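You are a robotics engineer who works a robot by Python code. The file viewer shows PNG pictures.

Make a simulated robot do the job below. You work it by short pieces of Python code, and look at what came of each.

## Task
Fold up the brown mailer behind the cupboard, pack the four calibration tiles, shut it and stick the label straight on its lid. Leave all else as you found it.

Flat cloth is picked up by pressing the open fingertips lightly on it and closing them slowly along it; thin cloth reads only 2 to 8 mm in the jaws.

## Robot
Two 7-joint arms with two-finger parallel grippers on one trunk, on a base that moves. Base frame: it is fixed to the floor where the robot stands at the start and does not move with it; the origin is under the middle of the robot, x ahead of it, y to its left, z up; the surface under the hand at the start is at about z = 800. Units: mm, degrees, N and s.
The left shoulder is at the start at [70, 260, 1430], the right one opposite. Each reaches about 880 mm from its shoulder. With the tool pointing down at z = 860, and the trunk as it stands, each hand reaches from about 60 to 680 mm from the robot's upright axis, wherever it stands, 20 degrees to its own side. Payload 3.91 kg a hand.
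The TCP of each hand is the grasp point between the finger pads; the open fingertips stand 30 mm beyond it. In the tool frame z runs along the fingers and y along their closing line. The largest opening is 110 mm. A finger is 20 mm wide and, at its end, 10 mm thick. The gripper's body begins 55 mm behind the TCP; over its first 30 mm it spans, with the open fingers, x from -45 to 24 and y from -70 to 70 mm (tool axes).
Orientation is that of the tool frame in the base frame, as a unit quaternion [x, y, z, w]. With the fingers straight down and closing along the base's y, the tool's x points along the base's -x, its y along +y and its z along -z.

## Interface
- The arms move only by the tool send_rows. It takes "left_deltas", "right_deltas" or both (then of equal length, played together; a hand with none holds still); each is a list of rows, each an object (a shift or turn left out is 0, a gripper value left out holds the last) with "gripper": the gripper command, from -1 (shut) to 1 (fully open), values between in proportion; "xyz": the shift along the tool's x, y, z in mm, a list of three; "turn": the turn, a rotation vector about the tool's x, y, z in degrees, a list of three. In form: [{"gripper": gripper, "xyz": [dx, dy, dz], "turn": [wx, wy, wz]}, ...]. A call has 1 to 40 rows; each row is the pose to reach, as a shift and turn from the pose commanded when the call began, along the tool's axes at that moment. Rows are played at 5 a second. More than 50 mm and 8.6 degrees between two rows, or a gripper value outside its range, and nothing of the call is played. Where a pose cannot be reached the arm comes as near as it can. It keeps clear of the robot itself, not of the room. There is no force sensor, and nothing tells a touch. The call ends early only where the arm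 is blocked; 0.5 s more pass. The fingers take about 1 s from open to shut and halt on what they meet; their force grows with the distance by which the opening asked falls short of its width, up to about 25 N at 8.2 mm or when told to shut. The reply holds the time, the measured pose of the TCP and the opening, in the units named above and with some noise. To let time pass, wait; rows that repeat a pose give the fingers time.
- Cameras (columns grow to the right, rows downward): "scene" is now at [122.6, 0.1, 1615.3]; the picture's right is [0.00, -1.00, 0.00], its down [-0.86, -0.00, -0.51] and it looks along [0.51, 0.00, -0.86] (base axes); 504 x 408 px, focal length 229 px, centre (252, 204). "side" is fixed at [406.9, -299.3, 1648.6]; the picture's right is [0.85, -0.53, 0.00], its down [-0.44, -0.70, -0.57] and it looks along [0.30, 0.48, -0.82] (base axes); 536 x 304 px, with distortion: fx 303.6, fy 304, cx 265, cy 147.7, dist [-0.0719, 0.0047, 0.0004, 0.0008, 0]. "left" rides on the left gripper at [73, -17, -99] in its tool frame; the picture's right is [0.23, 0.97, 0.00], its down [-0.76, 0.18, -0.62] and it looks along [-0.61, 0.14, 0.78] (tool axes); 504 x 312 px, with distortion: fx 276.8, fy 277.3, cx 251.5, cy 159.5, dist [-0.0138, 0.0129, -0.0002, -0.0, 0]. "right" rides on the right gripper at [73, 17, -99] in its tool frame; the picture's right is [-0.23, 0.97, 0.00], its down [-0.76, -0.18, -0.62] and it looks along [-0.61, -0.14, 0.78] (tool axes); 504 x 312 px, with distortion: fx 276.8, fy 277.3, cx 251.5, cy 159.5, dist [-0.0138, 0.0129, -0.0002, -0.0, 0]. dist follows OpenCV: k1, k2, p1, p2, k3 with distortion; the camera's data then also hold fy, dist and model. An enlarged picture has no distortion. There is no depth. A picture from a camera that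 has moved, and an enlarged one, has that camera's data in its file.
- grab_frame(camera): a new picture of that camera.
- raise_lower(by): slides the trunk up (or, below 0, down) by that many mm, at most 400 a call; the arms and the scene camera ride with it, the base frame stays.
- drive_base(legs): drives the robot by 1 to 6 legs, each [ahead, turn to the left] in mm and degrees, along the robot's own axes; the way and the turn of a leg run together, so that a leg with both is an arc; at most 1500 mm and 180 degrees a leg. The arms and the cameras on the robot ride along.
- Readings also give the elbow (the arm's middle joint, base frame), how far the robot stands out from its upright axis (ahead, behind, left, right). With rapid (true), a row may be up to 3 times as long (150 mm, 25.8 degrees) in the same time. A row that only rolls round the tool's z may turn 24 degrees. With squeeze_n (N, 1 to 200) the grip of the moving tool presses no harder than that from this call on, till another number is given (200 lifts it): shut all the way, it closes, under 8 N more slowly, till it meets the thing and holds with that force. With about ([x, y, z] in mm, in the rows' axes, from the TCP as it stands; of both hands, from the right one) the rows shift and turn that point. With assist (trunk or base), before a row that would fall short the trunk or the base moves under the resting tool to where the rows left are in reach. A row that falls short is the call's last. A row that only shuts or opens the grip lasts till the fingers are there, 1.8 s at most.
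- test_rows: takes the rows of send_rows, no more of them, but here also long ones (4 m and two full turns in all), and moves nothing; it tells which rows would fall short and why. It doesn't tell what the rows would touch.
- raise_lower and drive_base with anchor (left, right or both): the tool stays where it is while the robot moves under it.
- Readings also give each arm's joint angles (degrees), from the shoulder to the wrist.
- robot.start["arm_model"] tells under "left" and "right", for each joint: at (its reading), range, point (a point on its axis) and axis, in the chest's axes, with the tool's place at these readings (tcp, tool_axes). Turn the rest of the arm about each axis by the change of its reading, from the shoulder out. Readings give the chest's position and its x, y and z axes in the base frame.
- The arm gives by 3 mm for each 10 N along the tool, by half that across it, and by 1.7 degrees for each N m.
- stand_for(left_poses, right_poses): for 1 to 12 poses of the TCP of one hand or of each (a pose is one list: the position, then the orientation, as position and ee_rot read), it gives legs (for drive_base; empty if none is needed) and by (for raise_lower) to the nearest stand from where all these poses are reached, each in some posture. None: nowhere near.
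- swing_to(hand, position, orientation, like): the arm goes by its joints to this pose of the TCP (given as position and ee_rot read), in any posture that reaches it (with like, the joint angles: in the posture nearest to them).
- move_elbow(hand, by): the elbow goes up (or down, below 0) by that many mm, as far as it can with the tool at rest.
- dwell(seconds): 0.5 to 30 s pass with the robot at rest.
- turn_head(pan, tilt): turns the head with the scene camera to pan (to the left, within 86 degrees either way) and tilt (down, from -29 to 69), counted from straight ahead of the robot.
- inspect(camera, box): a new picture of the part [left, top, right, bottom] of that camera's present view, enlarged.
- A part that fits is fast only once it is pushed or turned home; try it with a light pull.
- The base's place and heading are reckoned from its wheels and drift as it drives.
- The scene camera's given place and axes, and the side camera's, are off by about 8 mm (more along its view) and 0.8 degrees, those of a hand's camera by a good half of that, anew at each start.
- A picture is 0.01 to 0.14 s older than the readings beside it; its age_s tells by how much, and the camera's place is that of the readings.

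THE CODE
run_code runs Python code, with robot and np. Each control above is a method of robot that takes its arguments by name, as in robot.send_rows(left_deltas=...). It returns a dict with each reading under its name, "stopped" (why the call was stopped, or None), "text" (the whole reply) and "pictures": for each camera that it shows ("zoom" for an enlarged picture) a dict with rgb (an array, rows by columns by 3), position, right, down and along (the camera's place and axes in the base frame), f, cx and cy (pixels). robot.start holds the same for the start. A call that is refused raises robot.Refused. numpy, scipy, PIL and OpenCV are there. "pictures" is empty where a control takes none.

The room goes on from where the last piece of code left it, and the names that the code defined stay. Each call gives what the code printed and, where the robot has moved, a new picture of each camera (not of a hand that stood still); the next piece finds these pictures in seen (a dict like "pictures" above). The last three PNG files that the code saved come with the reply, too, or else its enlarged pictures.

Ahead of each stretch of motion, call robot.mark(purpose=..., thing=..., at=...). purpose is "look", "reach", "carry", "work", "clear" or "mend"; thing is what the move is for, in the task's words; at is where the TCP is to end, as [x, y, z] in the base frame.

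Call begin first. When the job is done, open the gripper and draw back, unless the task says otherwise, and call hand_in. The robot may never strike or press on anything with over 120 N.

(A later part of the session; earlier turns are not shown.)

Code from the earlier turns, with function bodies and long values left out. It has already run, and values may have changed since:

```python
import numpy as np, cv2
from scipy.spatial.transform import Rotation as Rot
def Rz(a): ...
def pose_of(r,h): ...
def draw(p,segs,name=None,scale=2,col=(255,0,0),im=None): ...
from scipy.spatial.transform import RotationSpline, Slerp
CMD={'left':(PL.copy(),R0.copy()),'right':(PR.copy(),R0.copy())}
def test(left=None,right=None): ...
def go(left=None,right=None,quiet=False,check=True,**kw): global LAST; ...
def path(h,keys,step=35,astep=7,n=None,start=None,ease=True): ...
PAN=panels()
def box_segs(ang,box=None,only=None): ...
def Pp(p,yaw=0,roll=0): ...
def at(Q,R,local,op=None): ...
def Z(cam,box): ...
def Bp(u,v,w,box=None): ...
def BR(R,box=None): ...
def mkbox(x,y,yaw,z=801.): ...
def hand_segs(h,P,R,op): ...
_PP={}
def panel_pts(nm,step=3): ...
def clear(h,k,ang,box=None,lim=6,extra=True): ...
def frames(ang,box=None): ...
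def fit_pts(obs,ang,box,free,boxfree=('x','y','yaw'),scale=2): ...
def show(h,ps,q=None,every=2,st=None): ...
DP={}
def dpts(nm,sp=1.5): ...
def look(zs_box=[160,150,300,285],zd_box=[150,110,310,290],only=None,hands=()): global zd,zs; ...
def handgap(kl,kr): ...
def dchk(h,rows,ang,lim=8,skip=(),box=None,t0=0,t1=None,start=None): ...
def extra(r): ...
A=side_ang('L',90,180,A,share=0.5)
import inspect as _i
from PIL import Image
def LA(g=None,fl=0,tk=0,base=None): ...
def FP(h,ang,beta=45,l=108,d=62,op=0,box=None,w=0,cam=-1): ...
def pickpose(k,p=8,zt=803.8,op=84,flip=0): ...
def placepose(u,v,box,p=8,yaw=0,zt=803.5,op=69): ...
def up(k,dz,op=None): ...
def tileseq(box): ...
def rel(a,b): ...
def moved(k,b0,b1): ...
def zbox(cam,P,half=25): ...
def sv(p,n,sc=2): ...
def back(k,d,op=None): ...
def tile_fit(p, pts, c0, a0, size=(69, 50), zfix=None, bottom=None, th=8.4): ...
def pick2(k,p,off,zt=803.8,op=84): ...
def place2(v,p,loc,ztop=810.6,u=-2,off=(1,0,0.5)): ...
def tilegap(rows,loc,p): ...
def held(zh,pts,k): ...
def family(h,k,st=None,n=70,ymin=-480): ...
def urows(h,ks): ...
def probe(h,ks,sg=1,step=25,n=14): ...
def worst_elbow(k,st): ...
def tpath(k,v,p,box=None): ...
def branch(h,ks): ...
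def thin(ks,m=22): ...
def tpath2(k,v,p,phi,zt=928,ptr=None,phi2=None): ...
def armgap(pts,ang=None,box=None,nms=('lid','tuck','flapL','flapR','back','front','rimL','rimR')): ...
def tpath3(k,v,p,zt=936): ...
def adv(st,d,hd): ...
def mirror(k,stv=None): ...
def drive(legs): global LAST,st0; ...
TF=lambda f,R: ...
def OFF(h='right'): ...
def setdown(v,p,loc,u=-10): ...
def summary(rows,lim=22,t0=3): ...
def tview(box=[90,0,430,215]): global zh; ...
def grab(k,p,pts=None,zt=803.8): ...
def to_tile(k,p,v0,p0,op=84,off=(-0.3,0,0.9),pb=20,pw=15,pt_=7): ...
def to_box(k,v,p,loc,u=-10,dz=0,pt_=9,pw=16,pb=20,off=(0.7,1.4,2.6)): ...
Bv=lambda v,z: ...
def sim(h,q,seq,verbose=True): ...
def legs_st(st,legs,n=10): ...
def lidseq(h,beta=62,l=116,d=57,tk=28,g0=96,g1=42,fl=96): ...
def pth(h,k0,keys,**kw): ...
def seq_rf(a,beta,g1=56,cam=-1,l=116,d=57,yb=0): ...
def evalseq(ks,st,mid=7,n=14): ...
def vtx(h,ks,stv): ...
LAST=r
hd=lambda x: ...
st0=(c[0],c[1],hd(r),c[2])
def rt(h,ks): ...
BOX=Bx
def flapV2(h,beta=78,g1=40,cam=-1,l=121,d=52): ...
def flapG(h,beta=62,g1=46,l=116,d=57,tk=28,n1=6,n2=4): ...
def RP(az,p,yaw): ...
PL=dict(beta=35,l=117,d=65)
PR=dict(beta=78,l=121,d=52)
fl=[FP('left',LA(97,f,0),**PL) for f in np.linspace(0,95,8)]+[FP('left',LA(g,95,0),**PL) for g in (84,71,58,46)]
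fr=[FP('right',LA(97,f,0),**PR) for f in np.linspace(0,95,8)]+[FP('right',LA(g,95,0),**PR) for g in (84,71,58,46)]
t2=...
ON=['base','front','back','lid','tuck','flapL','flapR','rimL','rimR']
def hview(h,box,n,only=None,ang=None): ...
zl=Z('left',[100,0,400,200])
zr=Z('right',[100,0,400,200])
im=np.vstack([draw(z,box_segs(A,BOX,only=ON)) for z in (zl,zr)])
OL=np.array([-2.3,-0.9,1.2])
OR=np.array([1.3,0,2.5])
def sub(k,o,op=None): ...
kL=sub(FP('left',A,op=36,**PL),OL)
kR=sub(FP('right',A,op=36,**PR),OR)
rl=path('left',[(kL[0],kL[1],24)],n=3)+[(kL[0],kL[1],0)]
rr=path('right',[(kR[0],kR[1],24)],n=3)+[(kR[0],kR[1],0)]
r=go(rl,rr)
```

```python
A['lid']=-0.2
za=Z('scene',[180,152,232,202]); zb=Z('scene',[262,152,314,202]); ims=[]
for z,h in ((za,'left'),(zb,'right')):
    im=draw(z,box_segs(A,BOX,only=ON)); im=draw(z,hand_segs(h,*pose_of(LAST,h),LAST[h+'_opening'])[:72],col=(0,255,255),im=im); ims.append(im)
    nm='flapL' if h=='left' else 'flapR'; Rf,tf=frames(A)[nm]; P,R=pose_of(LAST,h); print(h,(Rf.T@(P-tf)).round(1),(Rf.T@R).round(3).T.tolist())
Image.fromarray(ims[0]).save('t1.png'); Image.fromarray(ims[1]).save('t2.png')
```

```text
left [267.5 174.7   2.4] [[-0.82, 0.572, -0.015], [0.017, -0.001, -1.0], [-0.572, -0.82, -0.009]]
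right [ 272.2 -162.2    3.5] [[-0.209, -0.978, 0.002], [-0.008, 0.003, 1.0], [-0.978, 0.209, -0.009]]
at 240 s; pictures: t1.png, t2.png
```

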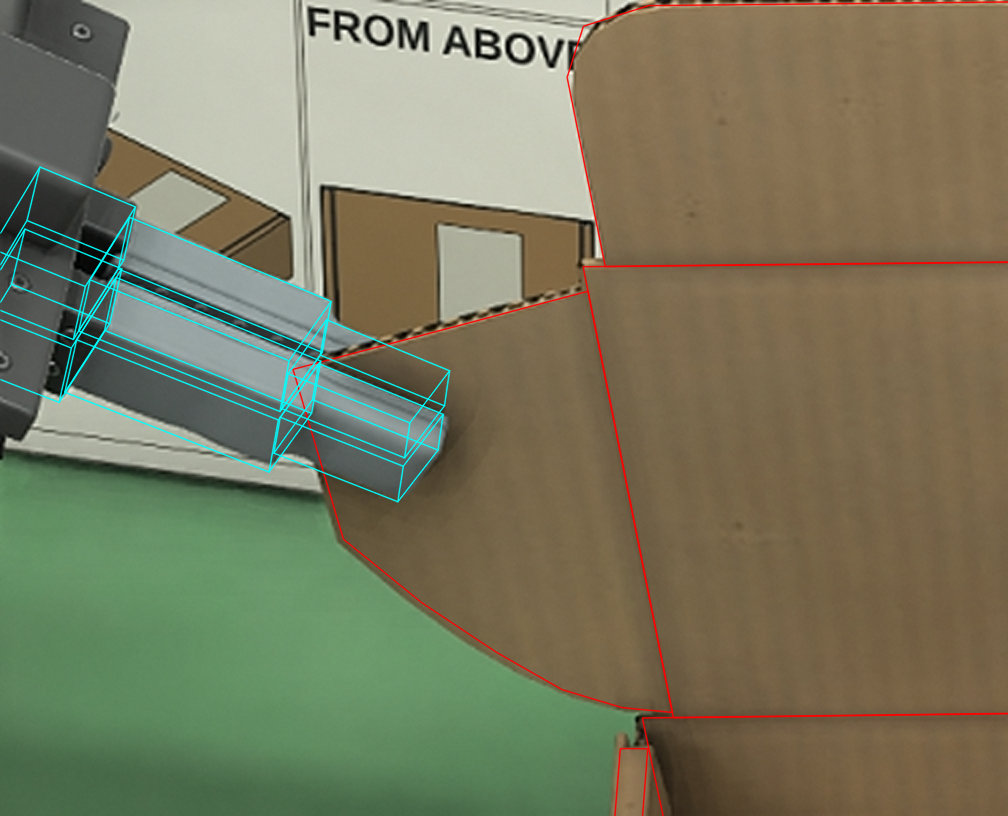

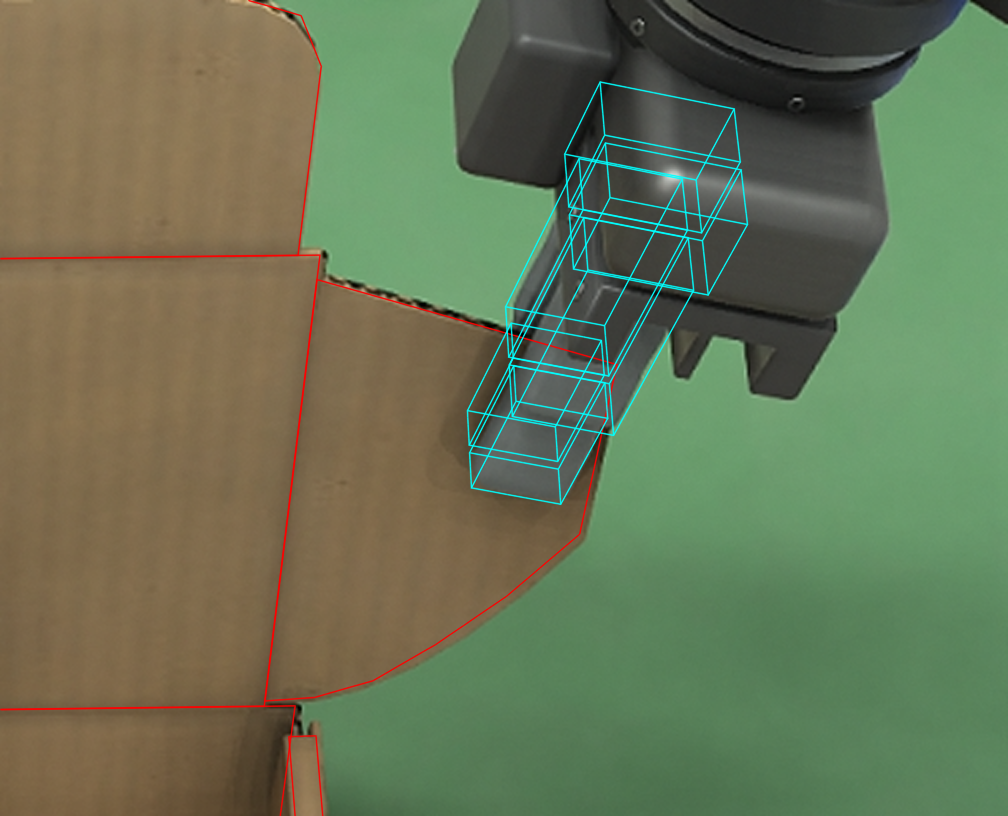

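```python
import copy
PAN0=copy.deepcopy(PAN)
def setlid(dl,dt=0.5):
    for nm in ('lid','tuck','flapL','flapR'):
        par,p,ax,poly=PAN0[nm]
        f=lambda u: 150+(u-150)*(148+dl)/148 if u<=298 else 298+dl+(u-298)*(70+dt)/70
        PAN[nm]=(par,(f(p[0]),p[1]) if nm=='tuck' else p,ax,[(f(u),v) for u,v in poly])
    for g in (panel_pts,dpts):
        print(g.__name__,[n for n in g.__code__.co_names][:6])
setlid(2.5); A['lid']=1.0; A['tuck']=0; A['flapR']=3.7; A['flapL']=0
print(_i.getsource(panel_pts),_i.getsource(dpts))
zs=Z('scene',[200,145,285,205]); zd=Z('side',[215,90,310,165])
for p,n in ((zs,'a.png'),(zd,'b.png')): Image.fromarray(draw(p,box_segs(A,BOX,only=ON))).save(n)
```

```text
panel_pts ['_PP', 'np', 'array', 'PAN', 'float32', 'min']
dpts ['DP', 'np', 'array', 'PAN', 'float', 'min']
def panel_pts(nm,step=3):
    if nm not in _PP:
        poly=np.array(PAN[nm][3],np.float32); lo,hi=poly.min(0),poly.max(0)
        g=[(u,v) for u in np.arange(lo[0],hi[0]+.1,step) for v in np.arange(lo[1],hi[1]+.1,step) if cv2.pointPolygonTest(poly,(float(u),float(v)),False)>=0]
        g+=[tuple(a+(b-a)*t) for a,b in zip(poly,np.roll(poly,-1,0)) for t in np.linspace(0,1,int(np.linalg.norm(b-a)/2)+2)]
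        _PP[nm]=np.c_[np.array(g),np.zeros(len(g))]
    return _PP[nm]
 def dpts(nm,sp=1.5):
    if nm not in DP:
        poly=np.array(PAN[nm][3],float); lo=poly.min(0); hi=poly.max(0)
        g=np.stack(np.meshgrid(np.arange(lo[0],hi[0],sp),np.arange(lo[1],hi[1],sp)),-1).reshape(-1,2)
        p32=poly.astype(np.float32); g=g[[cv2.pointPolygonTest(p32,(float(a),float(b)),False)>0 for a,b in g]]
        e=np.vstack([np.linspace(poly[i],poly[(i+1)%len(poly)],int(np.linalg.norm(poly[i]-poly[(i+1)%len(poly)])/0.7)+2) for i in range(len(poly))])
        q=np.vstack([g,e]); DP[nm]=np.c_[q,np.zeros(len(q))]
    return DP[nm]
at 240 s; pictures: a.png, b.png
```

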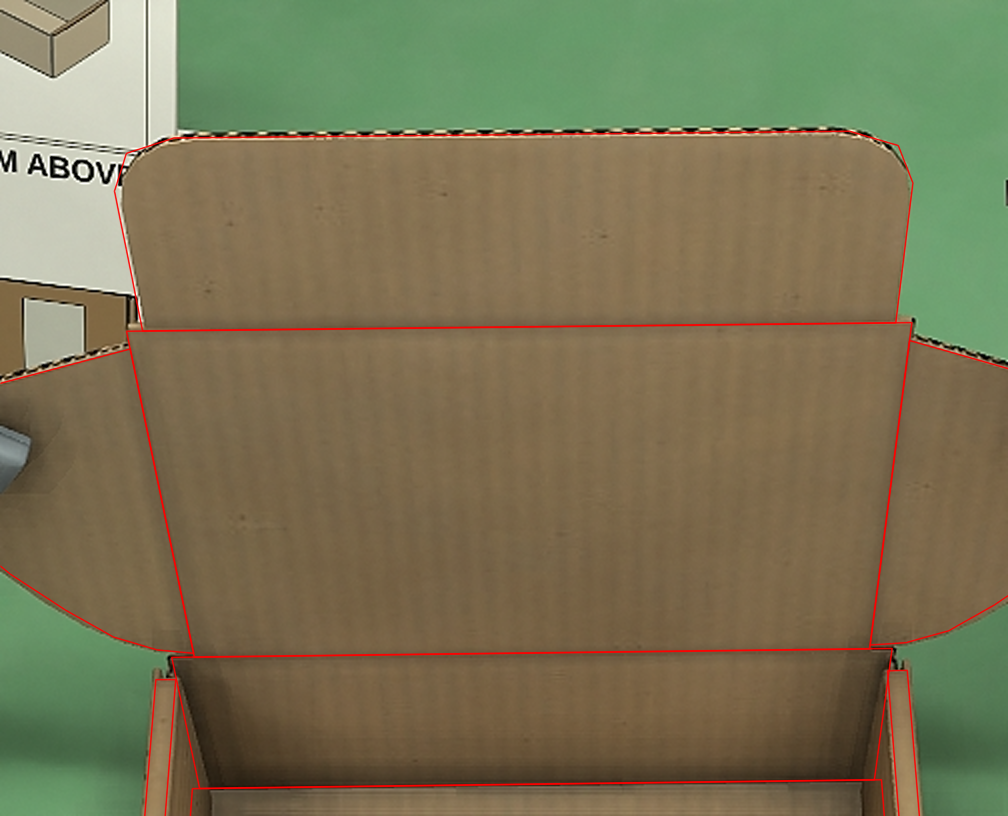

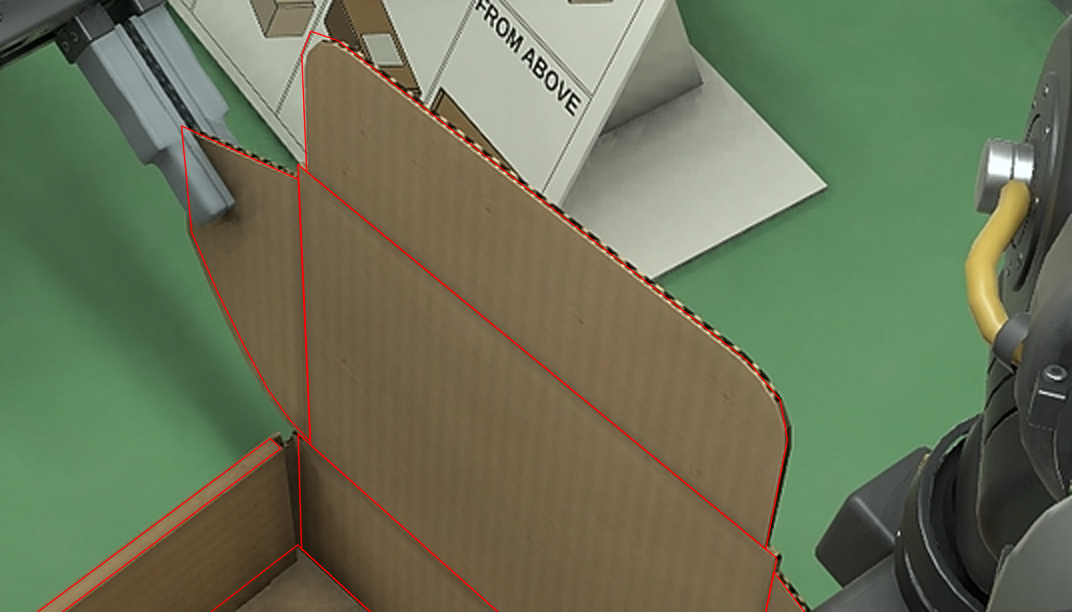

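```python
_PP.clear(); DP.clear()
FN={'left':'flapL','right':'flapR'}; GRIP={}
for h in FN:
    Rf,tf=frames(A)[FN[h]]; P,R=pose_of(LAST,h); l_=Rf.T@(P-tf); print(h,l_.round(1)); l_[2]=0
    GRIP[h]=(l_,Rf.T@CMD[h][1],OFF(h))
def GP(h,ang,off=None):
    Rf,tf=frames(ang)[FN[h]]; l_,Rl,o=GRIP[h]; return (tf+Rf@l_-(o if off is None else off),Rf@Rl,0)
g0=180-A['back']-A['lid']; n=14; rows={'left':[],'right':[]}; angs=[]
for i in range(1,n+1):
    t=i/n; e=0.75*t+0.25*t*t*(3-2*t); a=LA(g0+(96.5-g0)*min(1,t*3),0,0); a['flapL']=95*e; a['flapR']=3.7+(95-3.7)*e; angs.append(a)
    for h in rows: rows[h].append(GP(h,a))
for h in rows:
    print(h,[ (i+1,c) for i,(k,a) in enumerate(zip(rows[h],angs)) for c in clear(h,(k[0]+GRIP[h][2],k[1],2),a,lim=14) if FN[h] not in c]); show(h,rows[h],every=4)
print(handgap(rows['left'][-1],rows['right'][-1]),min(worst_elbow(k,st0) for k in rows['right']))
low={h:[GP(h,LA(g,95,0)) for g in np.linspace(96.5,46,9)[1:]] for h in rows}
print(test(rows['left']+low['left'],rows['right']+low['right'])[:300])
```

```text
left [267.5 174.7  -0.1]
right [ 272.4 -162.1    0.8]
left []
   4 [595. 272. 992.] [ 36.  36. -43.  76. -54.   2.  38.] elb [ 251.  478. 1188.] err 0
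   8 [575. 246. 995.] [ 20.  34. -37. 101. -34. -34.  55.] elb [ 182.  457. 1136.] err 0
   12 [570. 214. 996.] [ 19.  24. -54. 106.  20. -64.  35.] elb [ 187.  394. 1101.] err 0
   14 [572. 202. 996.] [ 31.  20. -78. 100.  61. -74.  24.] elb [ 254.  374. 1121.] err 0
right []
   4 [661. -45. 994.] [ 72.  14. -90.  60. -70.  -4.  70.] elb [ 534. -269. 1314.] err 0
   8 [640. -31. 997.] [ 68.  14. -84.  69. -74. -17. 105.] elb [ 528. -272. 1297.] err 0
   12 [627. -10. 998.] [ 68.  10. -83.  69. -79. -25. 137.] elb [ 524. -241. 1291.] err 0
   14 [624.  -0. 998.] [ 69.   7. -86.  66. -80. -25. 150.] elb [ 524. -222. 1297.] err 0
(94, 'house', 'house') -333
every row is in reach
at 240 s; pictures: scene, side
```

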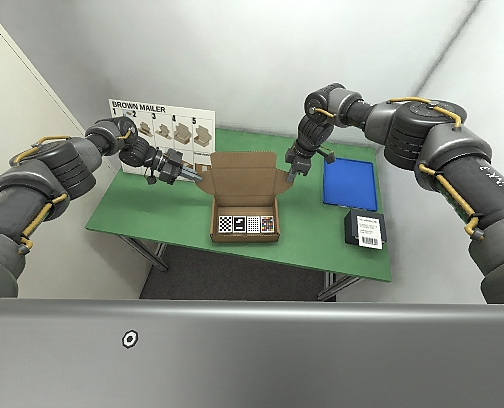

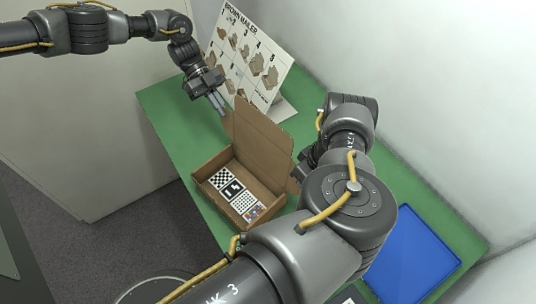

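```python
def TK(h,ang,beta=45,s=55,v=100,op=0,box=None,cam=-1):
    sg=1 if h=='left' else -1
    Rf,tf=frames(ang,box)['tuck']; b=np.radians(beta)
    z=np.array([-np.sin(b),-sg*np.cos(b),0]); x=cam*np.array([np.cos(b),-sg*np.sin(b),0])
    return (tf+Rf@[300.5+s,sg*v,0],Rf@np.stack([x,np.cross(z,x),z],1),op)
n=16; rows={'left':[],'right':[]}; angs=[]
for i in range(1,n+1):
    t=i/n; e=0.6*t+0.4*t*t*(3-2*t); a=LA(g0+(96.5-g0)*min(1,t*3),0,0); a['flapL']=95*e; a['flapR']=3.7+(95-3.7)*e; angs.append(a)
    for h in rows: rows[h].append(GP(h,a))
L1=rows['left']+low['left'][1::2]; ts=[TK('left',LA(52,90,t),35,s=52,v=102) for t in (0,30,60,88,45)]
tr=thin(path('left',[back(L1[-1],40),back(ts[0],45)],start=L1[-1]),6)
pu=[back(ts[-1],45),at(Bp(-55,20,215),RP(-50,42,-60),[0,0,30],0),at(Bp(-55,0,185),RP(-50,42,-60),[0,0,30],0),at(Bp(-70,0,145),RP(-50,55,-60),[0,0,30],0),at(Bp(-62,0,95),RP(-50,66,-60),[0,0,30],0)]
okL=rt('left',L1+tr+ts+pu); okR=rt('right',rows['right']+low['right'][1::2]+t2); print(okL,'|',okR)
if okL=='ok' and okR=='ok':
    robot.mark(purpose='work',thing='lid flaps of the brown mailer',at=[float(v) for v in rows['right'][-1][0]])
    r=go(rows['left'],rows['right']); A.update(angs[-1]); extra(r)
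    look([170,130,325,255],[160,70,335,250],only=ON)
```

```text
ok | ok
left at [569.8 200.2 998.8] off cmd [-2.4 -1.3  2.4] rot off [ 0.3 -0.7 -0. ] open 2.4 q [ 29.  18. -76. 100.  66. -72.  17.] elbow [ 250.  364. 1113.]
right at [ 624.3   -1.7 1000.9] off cmd [-0.2 -1.5  3.3] rot off [-0.3 -0.3  0. ] open 2.2 q [ 72.   7. -93.  69. -77. -20. 154.] elbow [ 531. -222. 1316.]
t 243.3 stopped None chest [58.4, -26.9, 1430.2]
[]
at 243 s; pictures: scene, right, left, side, a.png, b.png
```

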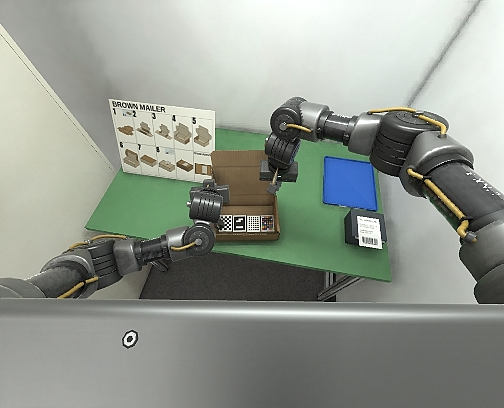

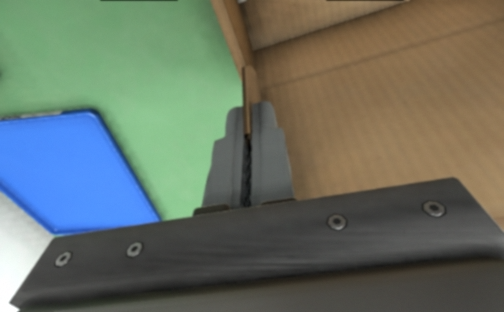

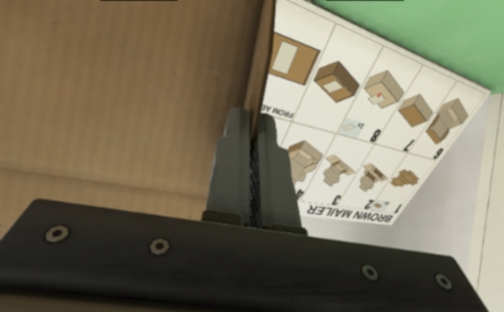

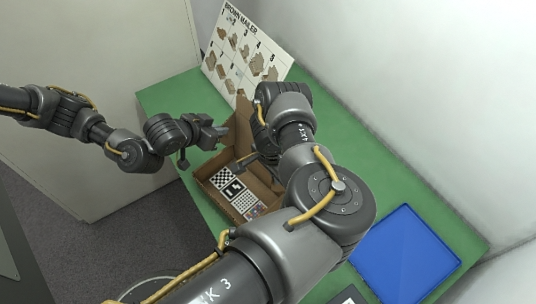

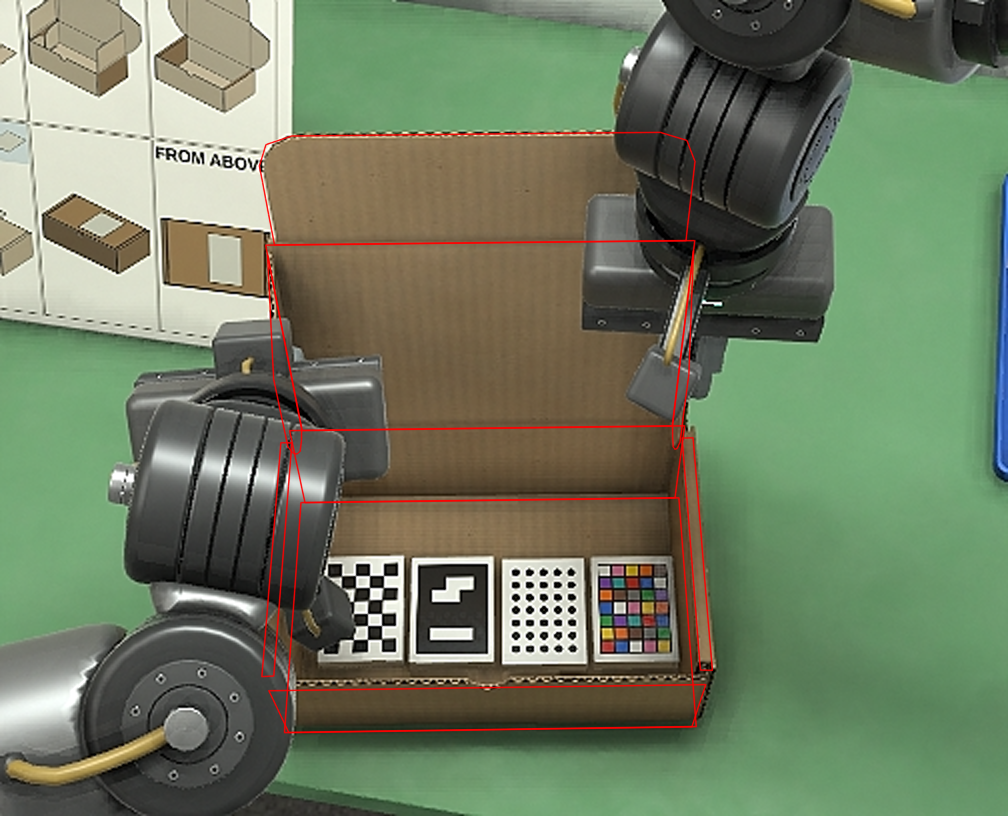

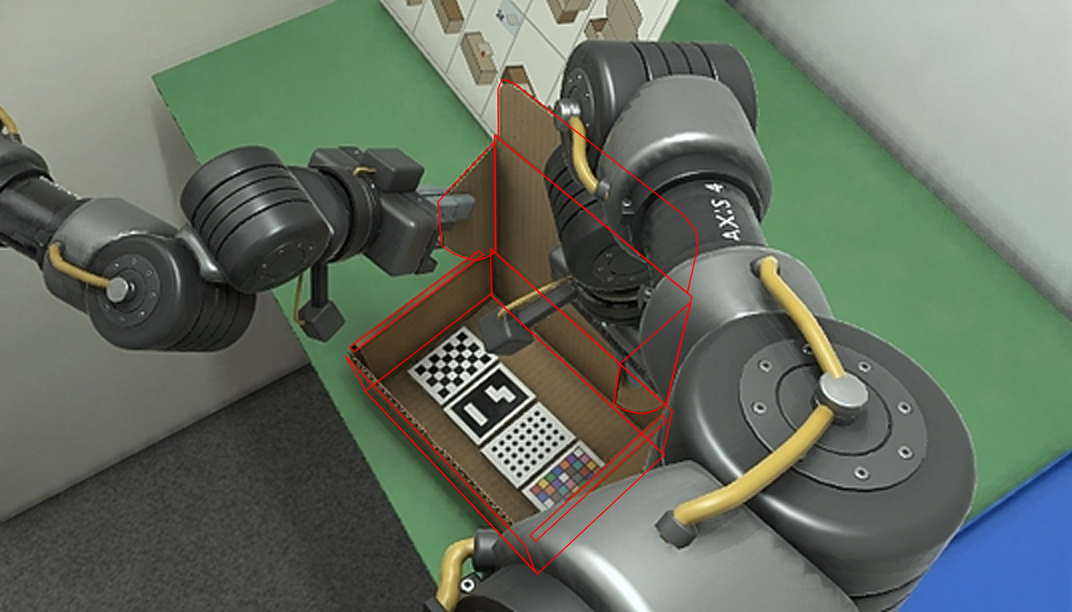

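```python
BOX=mkbox(*(BOX['c'][:2]+Rz(BOX['yaw'])[:2,:2]@[3.4,0]),BOX['yaw']); g_=180-A['back']-A['lid']; A['back']=86.9; A['lid']=180-g_-A['back']
zr=Z('right',[170,0,330,110]); Image.fromarray(draw(zr,box_segs(A,BOX,only=ON))).save('t1.png')
zd=zbox('side',[Bp(30,110,60),Bp(90,110,120)],12); Image.fromarray(draw(zd,box_segs(A,BOX,only=ON))).save('t2.png')
zs=zbox('scene',[Bp(30,-110,60),Bp(90,-110,120)],12); sv(zs,'t3.png')
```

```text
at 243 s; pictures: t1.png, t2.png, t3.png
```

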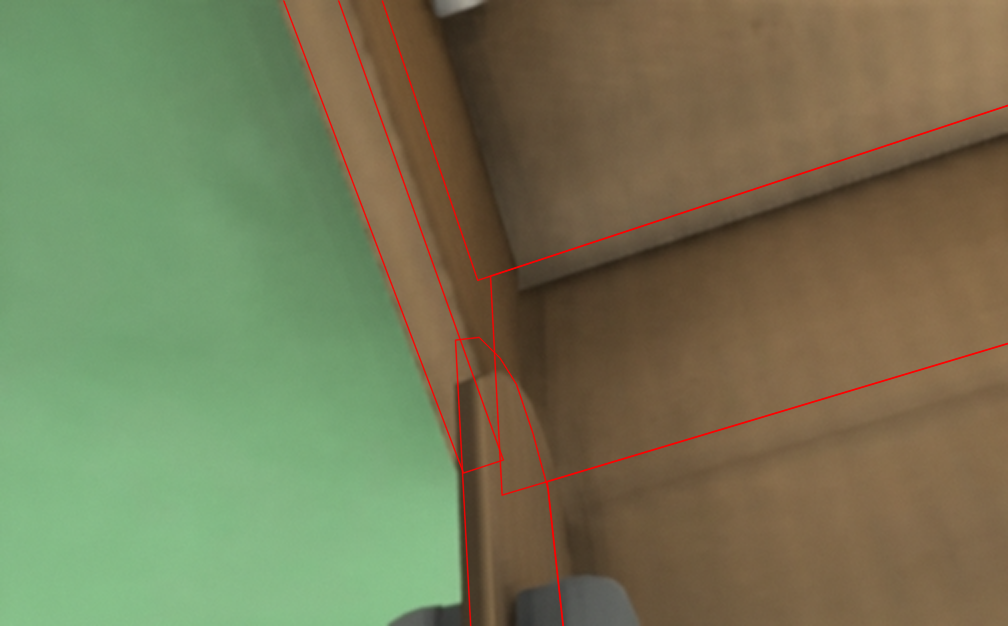

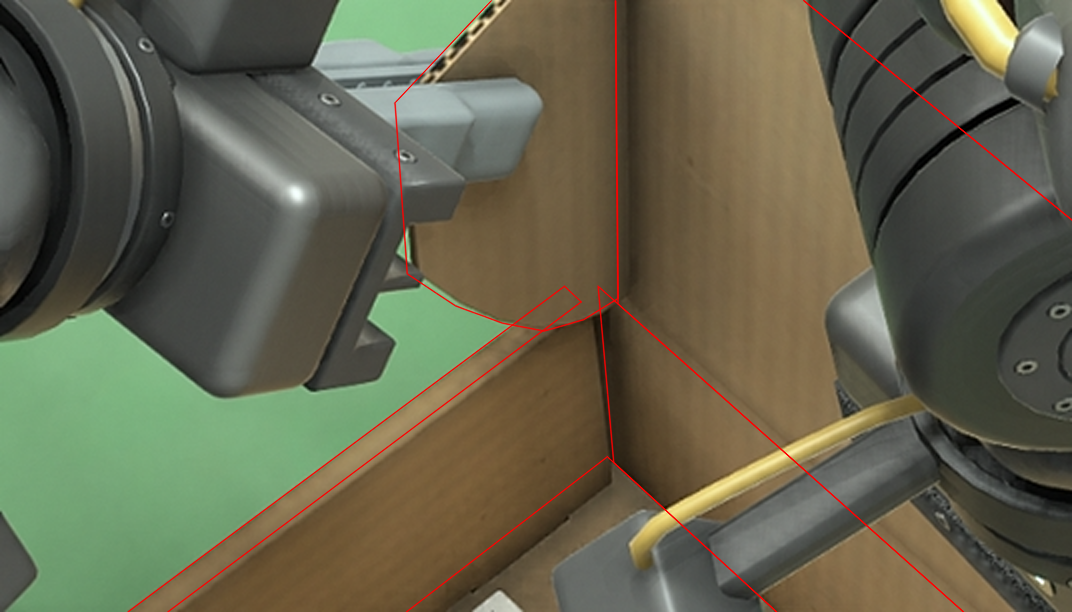

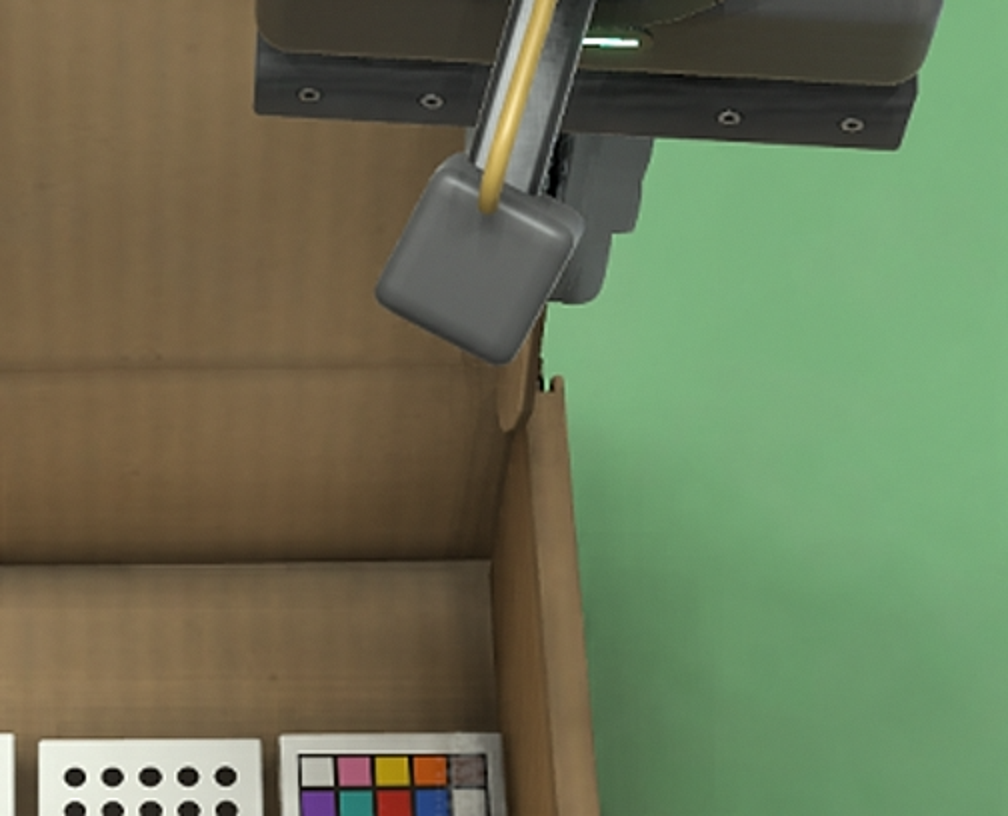

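```python
gs=[96.5+(45-96.5)*(0.7*t+0.3*t*t*(3-2*t)) for t in np.arange(1,10)/9]
low={h:[GP(h,LA(g,95,0),off=OFF(h)*0.5+GRIP[h][2]*0.5) for g in gs] for h in FN}
for h in low:
    print(h,[ (round(g),c) for k,g in zip(low[h],gs) for c in clear(h,(k[0]+OFF(h),k[1],2),LA(g,95,0),lim=14) if FN[h] not in c]); show(h,low[h],every=3)
okR=rt('right',low['right']+t2); print(test(low['left'],low['right'])[:300],okR)
```

```text
left [(45, 'cam/table -2')]
   3 [540. 195. 977.] [ 23.  17. -83.  95.  78. -49.  16.] elb [ 211.  349. 1092.] err 0
   6 [511. 189. 944.] [ 14.  13. -84.  77.  80. -19.  29.] elb [ 165.  311. 1068.] err 0
   9 [496. 186. 909.] [  7.  -2. -67.  42.  80.  15.  49.] elb [ 149.  214. 1059.] err 0
right []
   3 [591.  -7. 983.] [ 68.  12. -97.  89. -71. -42. 166.] elb [ 524. -256. 1287.] err 0
   6 [559. -14. 952.] [  61.   14. -107.   98.  -55.  -71.  164.] elb [ 502. -273. 1243.] err 0
   9 [541. -17. 920.] [  65.    4. -136.   95.  -27.  -85.  167.] elb [ 501. -215. 1250.] err 0
every row is in reach ok
at 243 s; pictures: scene, side
```

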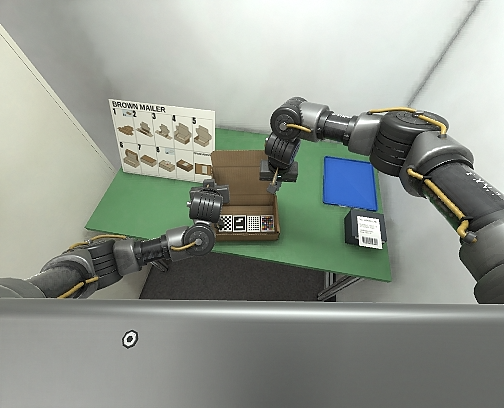

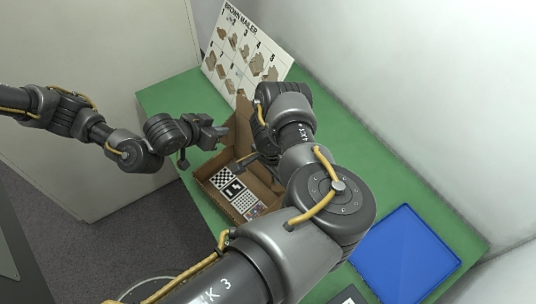

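```python
gs=[96.5+(50-96.5)*(0.7*t+0.3*t*t*(3-2*t)) for t in np.arange(1,10)/9]
low={h:[GP(h,LA(g,95,0),off=OFF(h)*0.5+GRIP[h][2]*0.5) for g in gs] for h in FN}
bad=[(h,round(g),c) for h in low for k,g in zip(low[h],gs) for c in clear(h,(k[0]+OFF(h),k[1],2),LA(g,95,0),lim=16) if FN[h] not in c]; print(bad)
if all(float(c.split()[1])>=8 for _,_,c in bad):
    robot.mark(purpose='work',thing='lid of the brown mailer',at=[float(v) for v in low['right'][-1][0]])
    r=go(low['left'],low['right']); A.update(LA(50,95,0)); extra(r)
    look([180,150,315,260],[170,100,325,250],only=ON)
```

```text
[('left', 50, 'cam/table 16')]
left at [495.  186.3 922.8] off cmd [-4.3 -0.4  2.2] rot off [ 0.2 -0.6 -0. ] open 2.4 q [  3.   4. -61.  62.  70.  13.  33.] elbow [ 117.  244. 1056.]
right at [547.7 -18.1 934.3] off cmd [ 2.2 -1.8  3.5] rot off [ 0.  -0.1 -0. ] open 2.2 q [  64.   10. -127.   98.  -26.  -82.  156.] elbow [ 509. -251. 1251.]
t 246.1 stopped None chest [59.2, -27.5, 1431.4]
[]
at 246 s; pictures: scene, right, left, side, a.png, b.png
```

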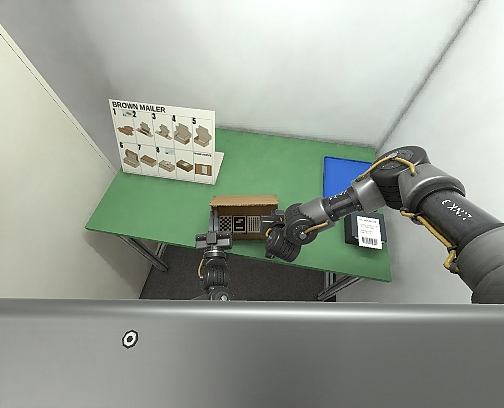

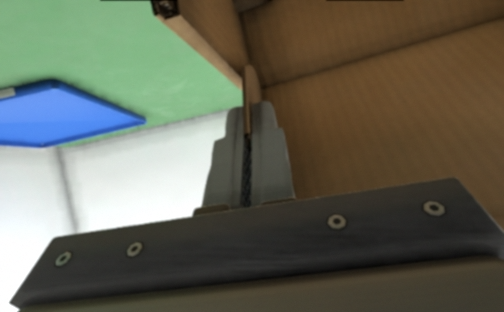

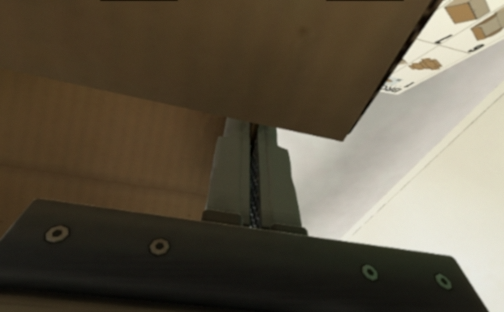

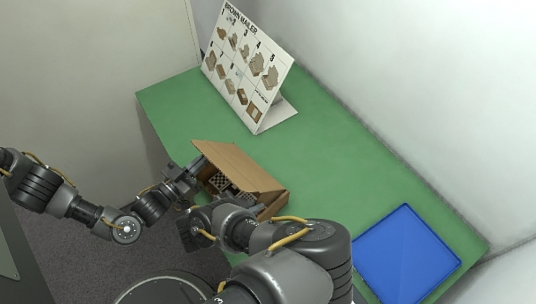

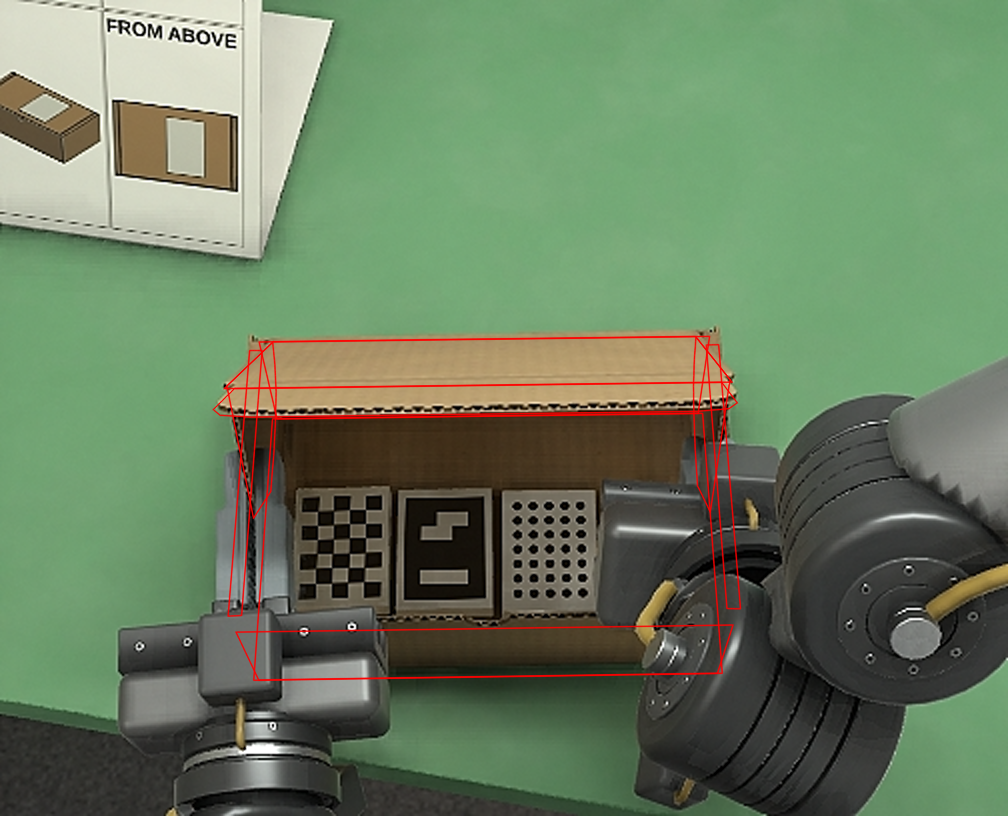

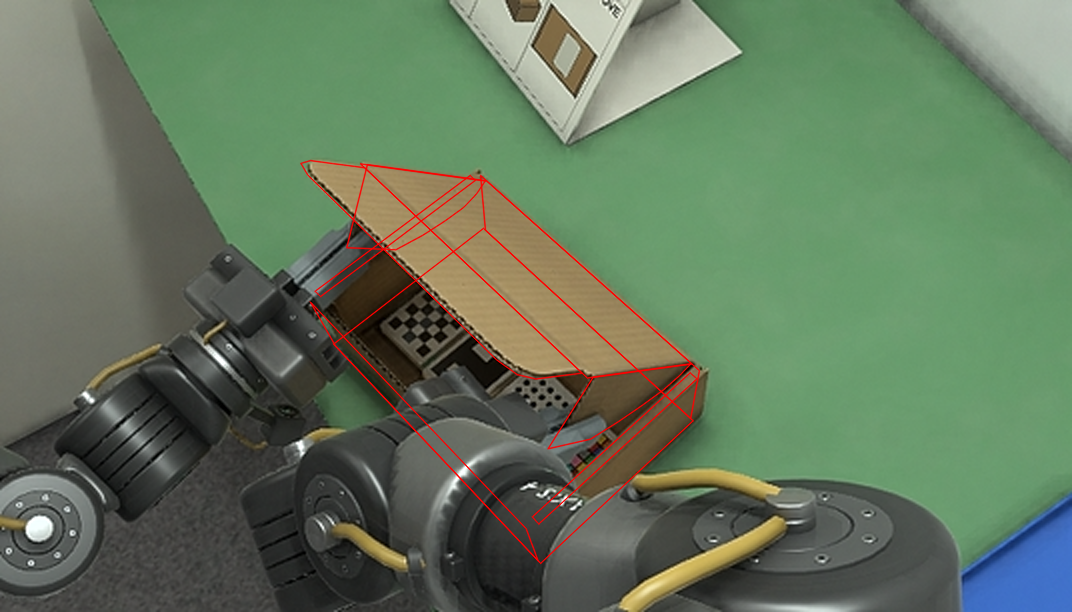

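```python
BOX=mkbox(*(BOX['c'][:2]+Rz(BOX['yaw'])[:2,:2]@[5.5,0]),BOX['yaw']); A['back']=91; A['lid']=180-50-91
z1=Z('scene',[200,188,250,238]); z2=Z('scene',[240,188,290,238]); z3=Z('side',[180,130,300,225])
for p,n in ((z1,'t1.png'),(z2,'t2.png'),(z3,'t3.png')): Image.fromarray(draw(p,box_segs(A,BOX,only=['front','lid','tuck','rimL','rimR','outR']))).save(n)
```

```text
at 246 s; pictures: t1.png, t2.png, t3.png
```

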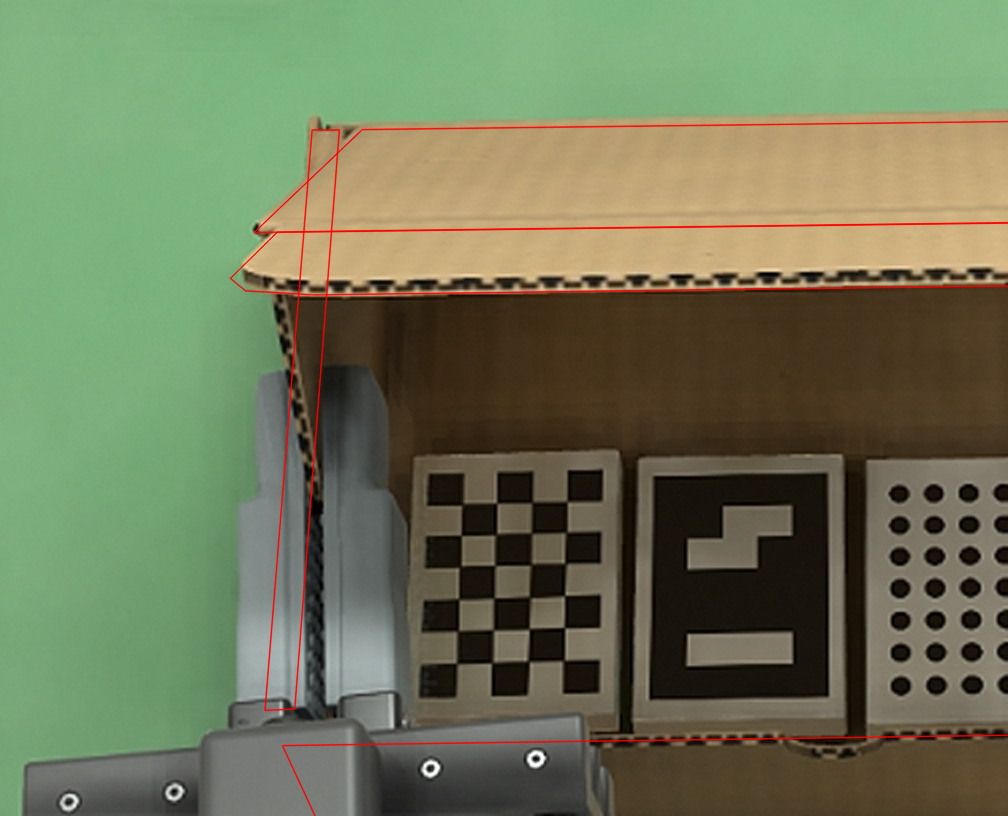

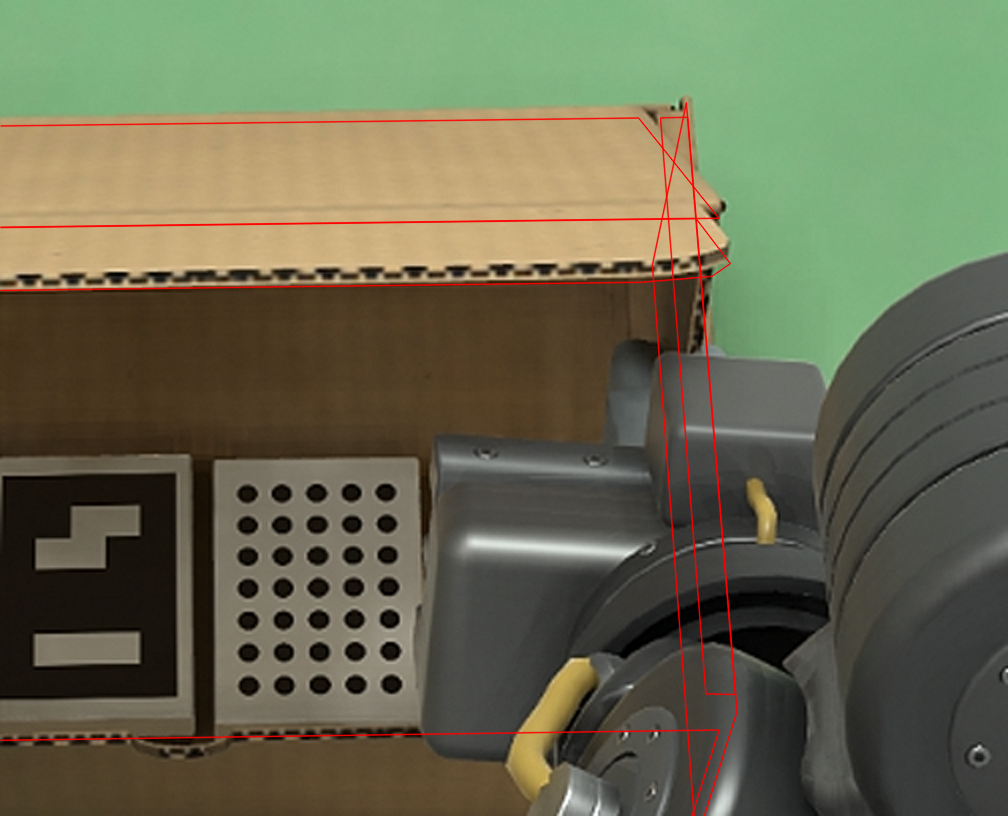

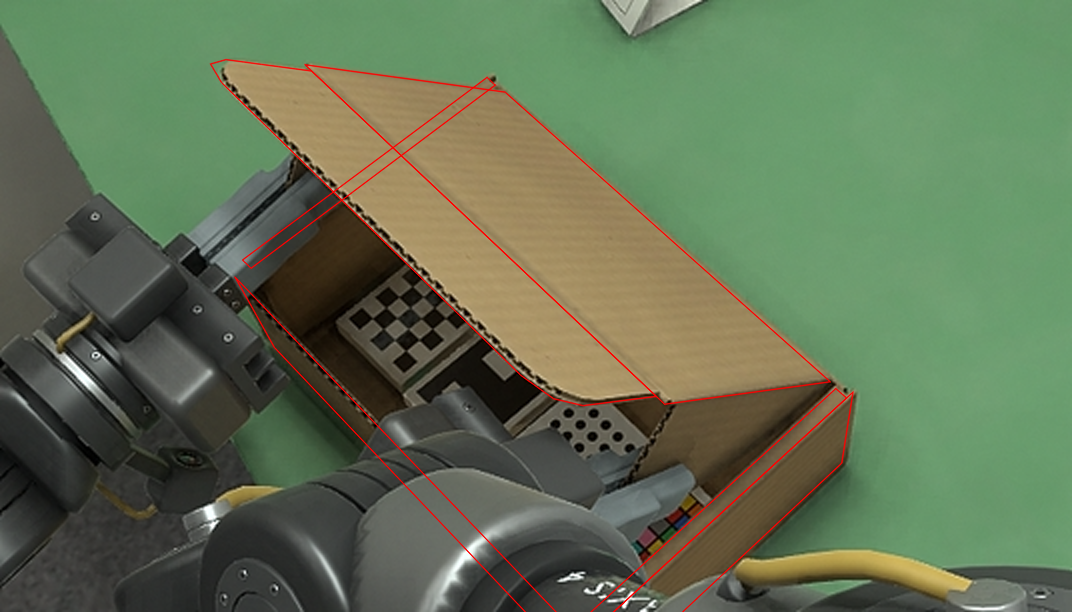

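```python
obs=[(z1,'outL',77.7,195.3,315,119),(z2,'outR',77.7,-195.3,686,99),(z1,'lid',300.5,109.5,255,229),(z2,'lid',300.5,-109.5,723,206),(z3,'outR',77.7,-195.3,853,394),(z3,'outR',77.7,-119.3,845,465),(z3,'lid',300.5,-109.5,670,402),(z3,'outL',77.7,195.3,493,77),(z1,'front',-151,0,833,739),(z1,'tuck',371,0,960,275)]
obs=obs[:-1]
A2,Bx=fit_pts(obs,A,BOX,('lid','front')); A.update(A2); BOX=Bx; gam=lambda a:180-a['back']-a['lid']; print(gam(A),A['front'])
TP_=dict(beta=35,s=50,v=101)
OL=np.array([-2.5,-0.8,1.5])
c=(CMD['left'][0],CMD['left'][1],24); kT=sub(TK('left',A,op=36,**TP_),OL)
e=(back(c,40)[0]+BR(np.eye(3))@[0,4,8],c[1],28)
rl=[c]+path('left',[e,back(kT,52)],start=c,step=40,astep=7.8); rl+=path('left',[(kT[0],kT[1],26)],start=rl[-1],n=4)
Ar=dict(A,flapL=89); print(len(rl)); show('left',rl,every=3); dchk('left',rl,Ar,lim=14,t0=1)
print([handgap(k,(CMD['right'][0],CMD['right'][1],2))[0] for k in rl[::3]])
ts=[sub(TK('left',LA(g,89,t),**TP_),OL) for g,t in ((47,22),(45,45),(42,68),(41,90),(46,46))]
pu=[back(ts[-1],45),at(Bp(-55,20,215),RP(-50,42,-60),[0,0,30],0),at(Bp(-55,0,185),RP(-50,42,-60),[0,0,30],0),at(Bp(-70,0,145),RP(-50,55,-60),[0,0,30],0),at(Bp(-62,0,95),RP(-50,66,-60),[0,0,30],0)]
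print(rt('left',rl+ts+pu))
for k,(g,t) in zip(ts,((47,22),(45,45),(42,68),(41,90),(46,46))): print(t,[x for x in clear('left',(k[0]+OL,k[1],2),LA(g,89,t),lim=14) if 'tuck' not in x])
```

```text
{'x': np.float64(566.7), 'y': np.float64(93.3), 'yaw': np.float64(12.1), 'lid': np.float64(38.4), 'front': np.float64(86.3)} res [1. 1. 3. 1. 3. 3. 1. 3. 1.]
50.62876177059098 86.25822971351066
21
   3 [460. 180. 927.] [ -1.   7. -64.  69.  72.  12.  29.] elb [  87.  261. 1053.] err 0
   6 [460. 180. 943.] [  3.  20. -73.  82.  63.   8.  18.] elb [  92.  349. 1068.] err 0
   9 [461. 184. 968.] [ 11.  35. -82.  95.  50.   3.   8.] elb [ 116.  441. 1111.] err 0
   12 [463. 193. 999.] [ 24.  47. -88. 106.  32.  -2.   4.] elb [ 150.  514. 1176.] err 0
   15 [ 467.  209. 1032.] [ 39.  55. -91. 113.  11.  -4.   5.] elb [ 179.  556. 1244.] err 0
   18 [ 476.  212. 1046.] [ 47.  56. -92. 113.  -2.  -3.   7.] elb [ 200.  564. 1271.] err 0
   21 [ 497.  182. 1028.] [ 47.  50. -92. 108.  -1.  -5.   7.] elb [ 226.  541. 1249.] err 0
left closest (mm,row,lag): {'tipp/flapL': (6.0, 1.0, 0), 'fingp/flapL': (6.0, 1.0, 0), 'tipm/flapL': (13.0, 1.0, 0), 'cam/table': (13.0, 1.0, 0), 'tipp/tuck': (-2.0, 13.75, 0), 'tipm/tuck': (11.0, 20.75, 0), 'fingm/tuck': (11.0, 20.75, 0), 'fingp/tuck': (13.0, 20.75, 0)}
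[94, 103, 119, 120, 133, 156, 143]
ok
22 []
45 []
68 []
90 ['tipm/flapL 10', 'fingm/flapL 5', 'house/outL 11', 'house/rimL 12']
46 []
at 246 s; pictures: scene, side
```

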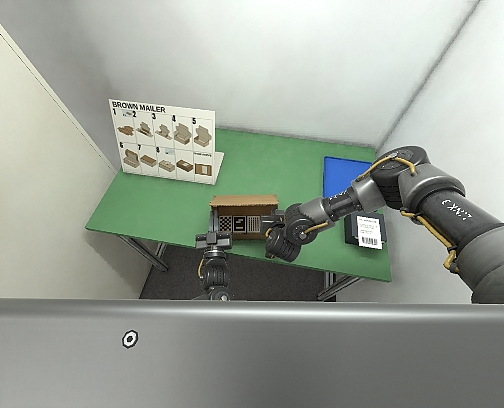

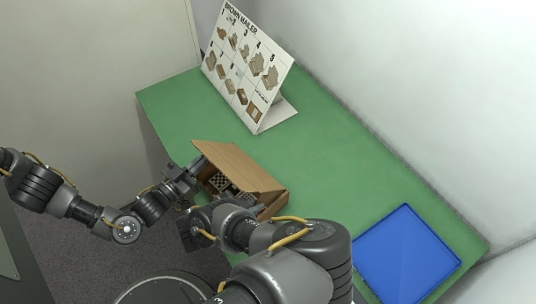

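```python
pre=back(kT,52); SL=Slerp([0,1],Rot.from_matrix([e[1],pre[1]]))
mid=(e[0]*0.35+pre[0]*0.65+BR(np.eye(3))@[-4,32,0],SL(0.65).as_matrix(),34)
rl=[c]+path('left',[e,mid,pre],start=c,step=40,astep=8); rl+=path('left',[(kT[0],kT[1],26)],start=rl[-1],n=3)
print(len(rl)); dchk('left',rl,Ar,lim=16,t0=1); ok=rt('left',rl+ts+pu); print(ok)
```

```text
20
left closest (mm,row,lag): {'tipp/flapL': (6.0, 1.0, 0), 'fingp/flapL': (6.0, 1.0, 0), 'tipm/flapL': (13.0, 1.0, 0), 'fingm/flapL': (15.0, 1.0, 0), 'cam/table': (13.0, 1.0, 0), 'tipm/tuck': (11.0, 19.75, 0), 'tipp/tuck': (13.0, 20.0, 0), 'fingp/tuck': (13.0, 20.0, 0), 'fingm/tuck': (11.0, 19.75, 0)}
ok
at 246 s; pictures: scene, side
```

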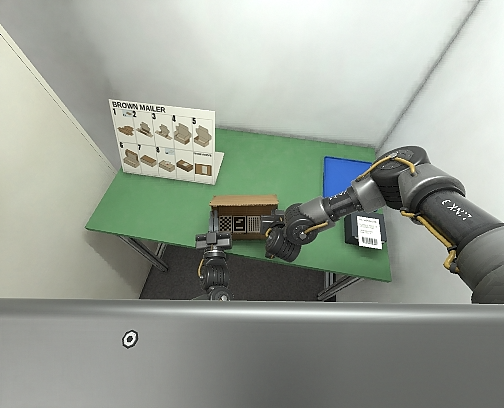

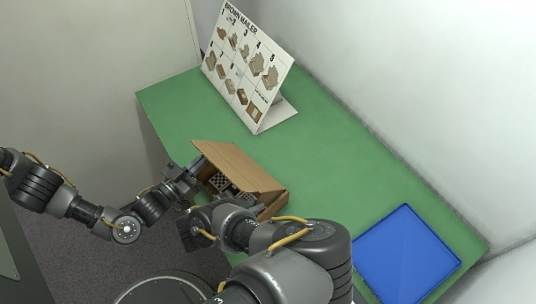

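```python
robot.mark(purpose='reach',thing='front tuck of the lid',at=[float(v) for v in kT[0]])
r=go(left=rl[:-3]); A['flapL']=89
look([180,150,315,260],[170,100,325,250],only=ON)
zl=Z('left',[100,0,400,200]); Image.fromarray(draw(zl,box_segs(A,BOX,only=ON))).save('t3.png')
```

```text
left at [ 466.4  218.7 1050.5] off cmd [-3.4 -1.  -0.5] rot off [-0.  -0.7 -0.4] open 35.1 q [ 42.  58. -84. 115.  -6.  -3.   4.] elbow [ 176.  567. 1266.]
right at [548.  -17.8 934.4] off cmd [ 2.5 -1.5  3.6] rot off [-0.   0.1  0.1] open 2.2 q [  64.   10. -126.   99.  -26.  -82.  156.] elbow [ 506. -250. 1249.]
t 250.3 stopped None chest [59.6, -27.4, 1431.4]
at 250 s; pictures: scene, left, side, a.png, b.png, t3.png
```

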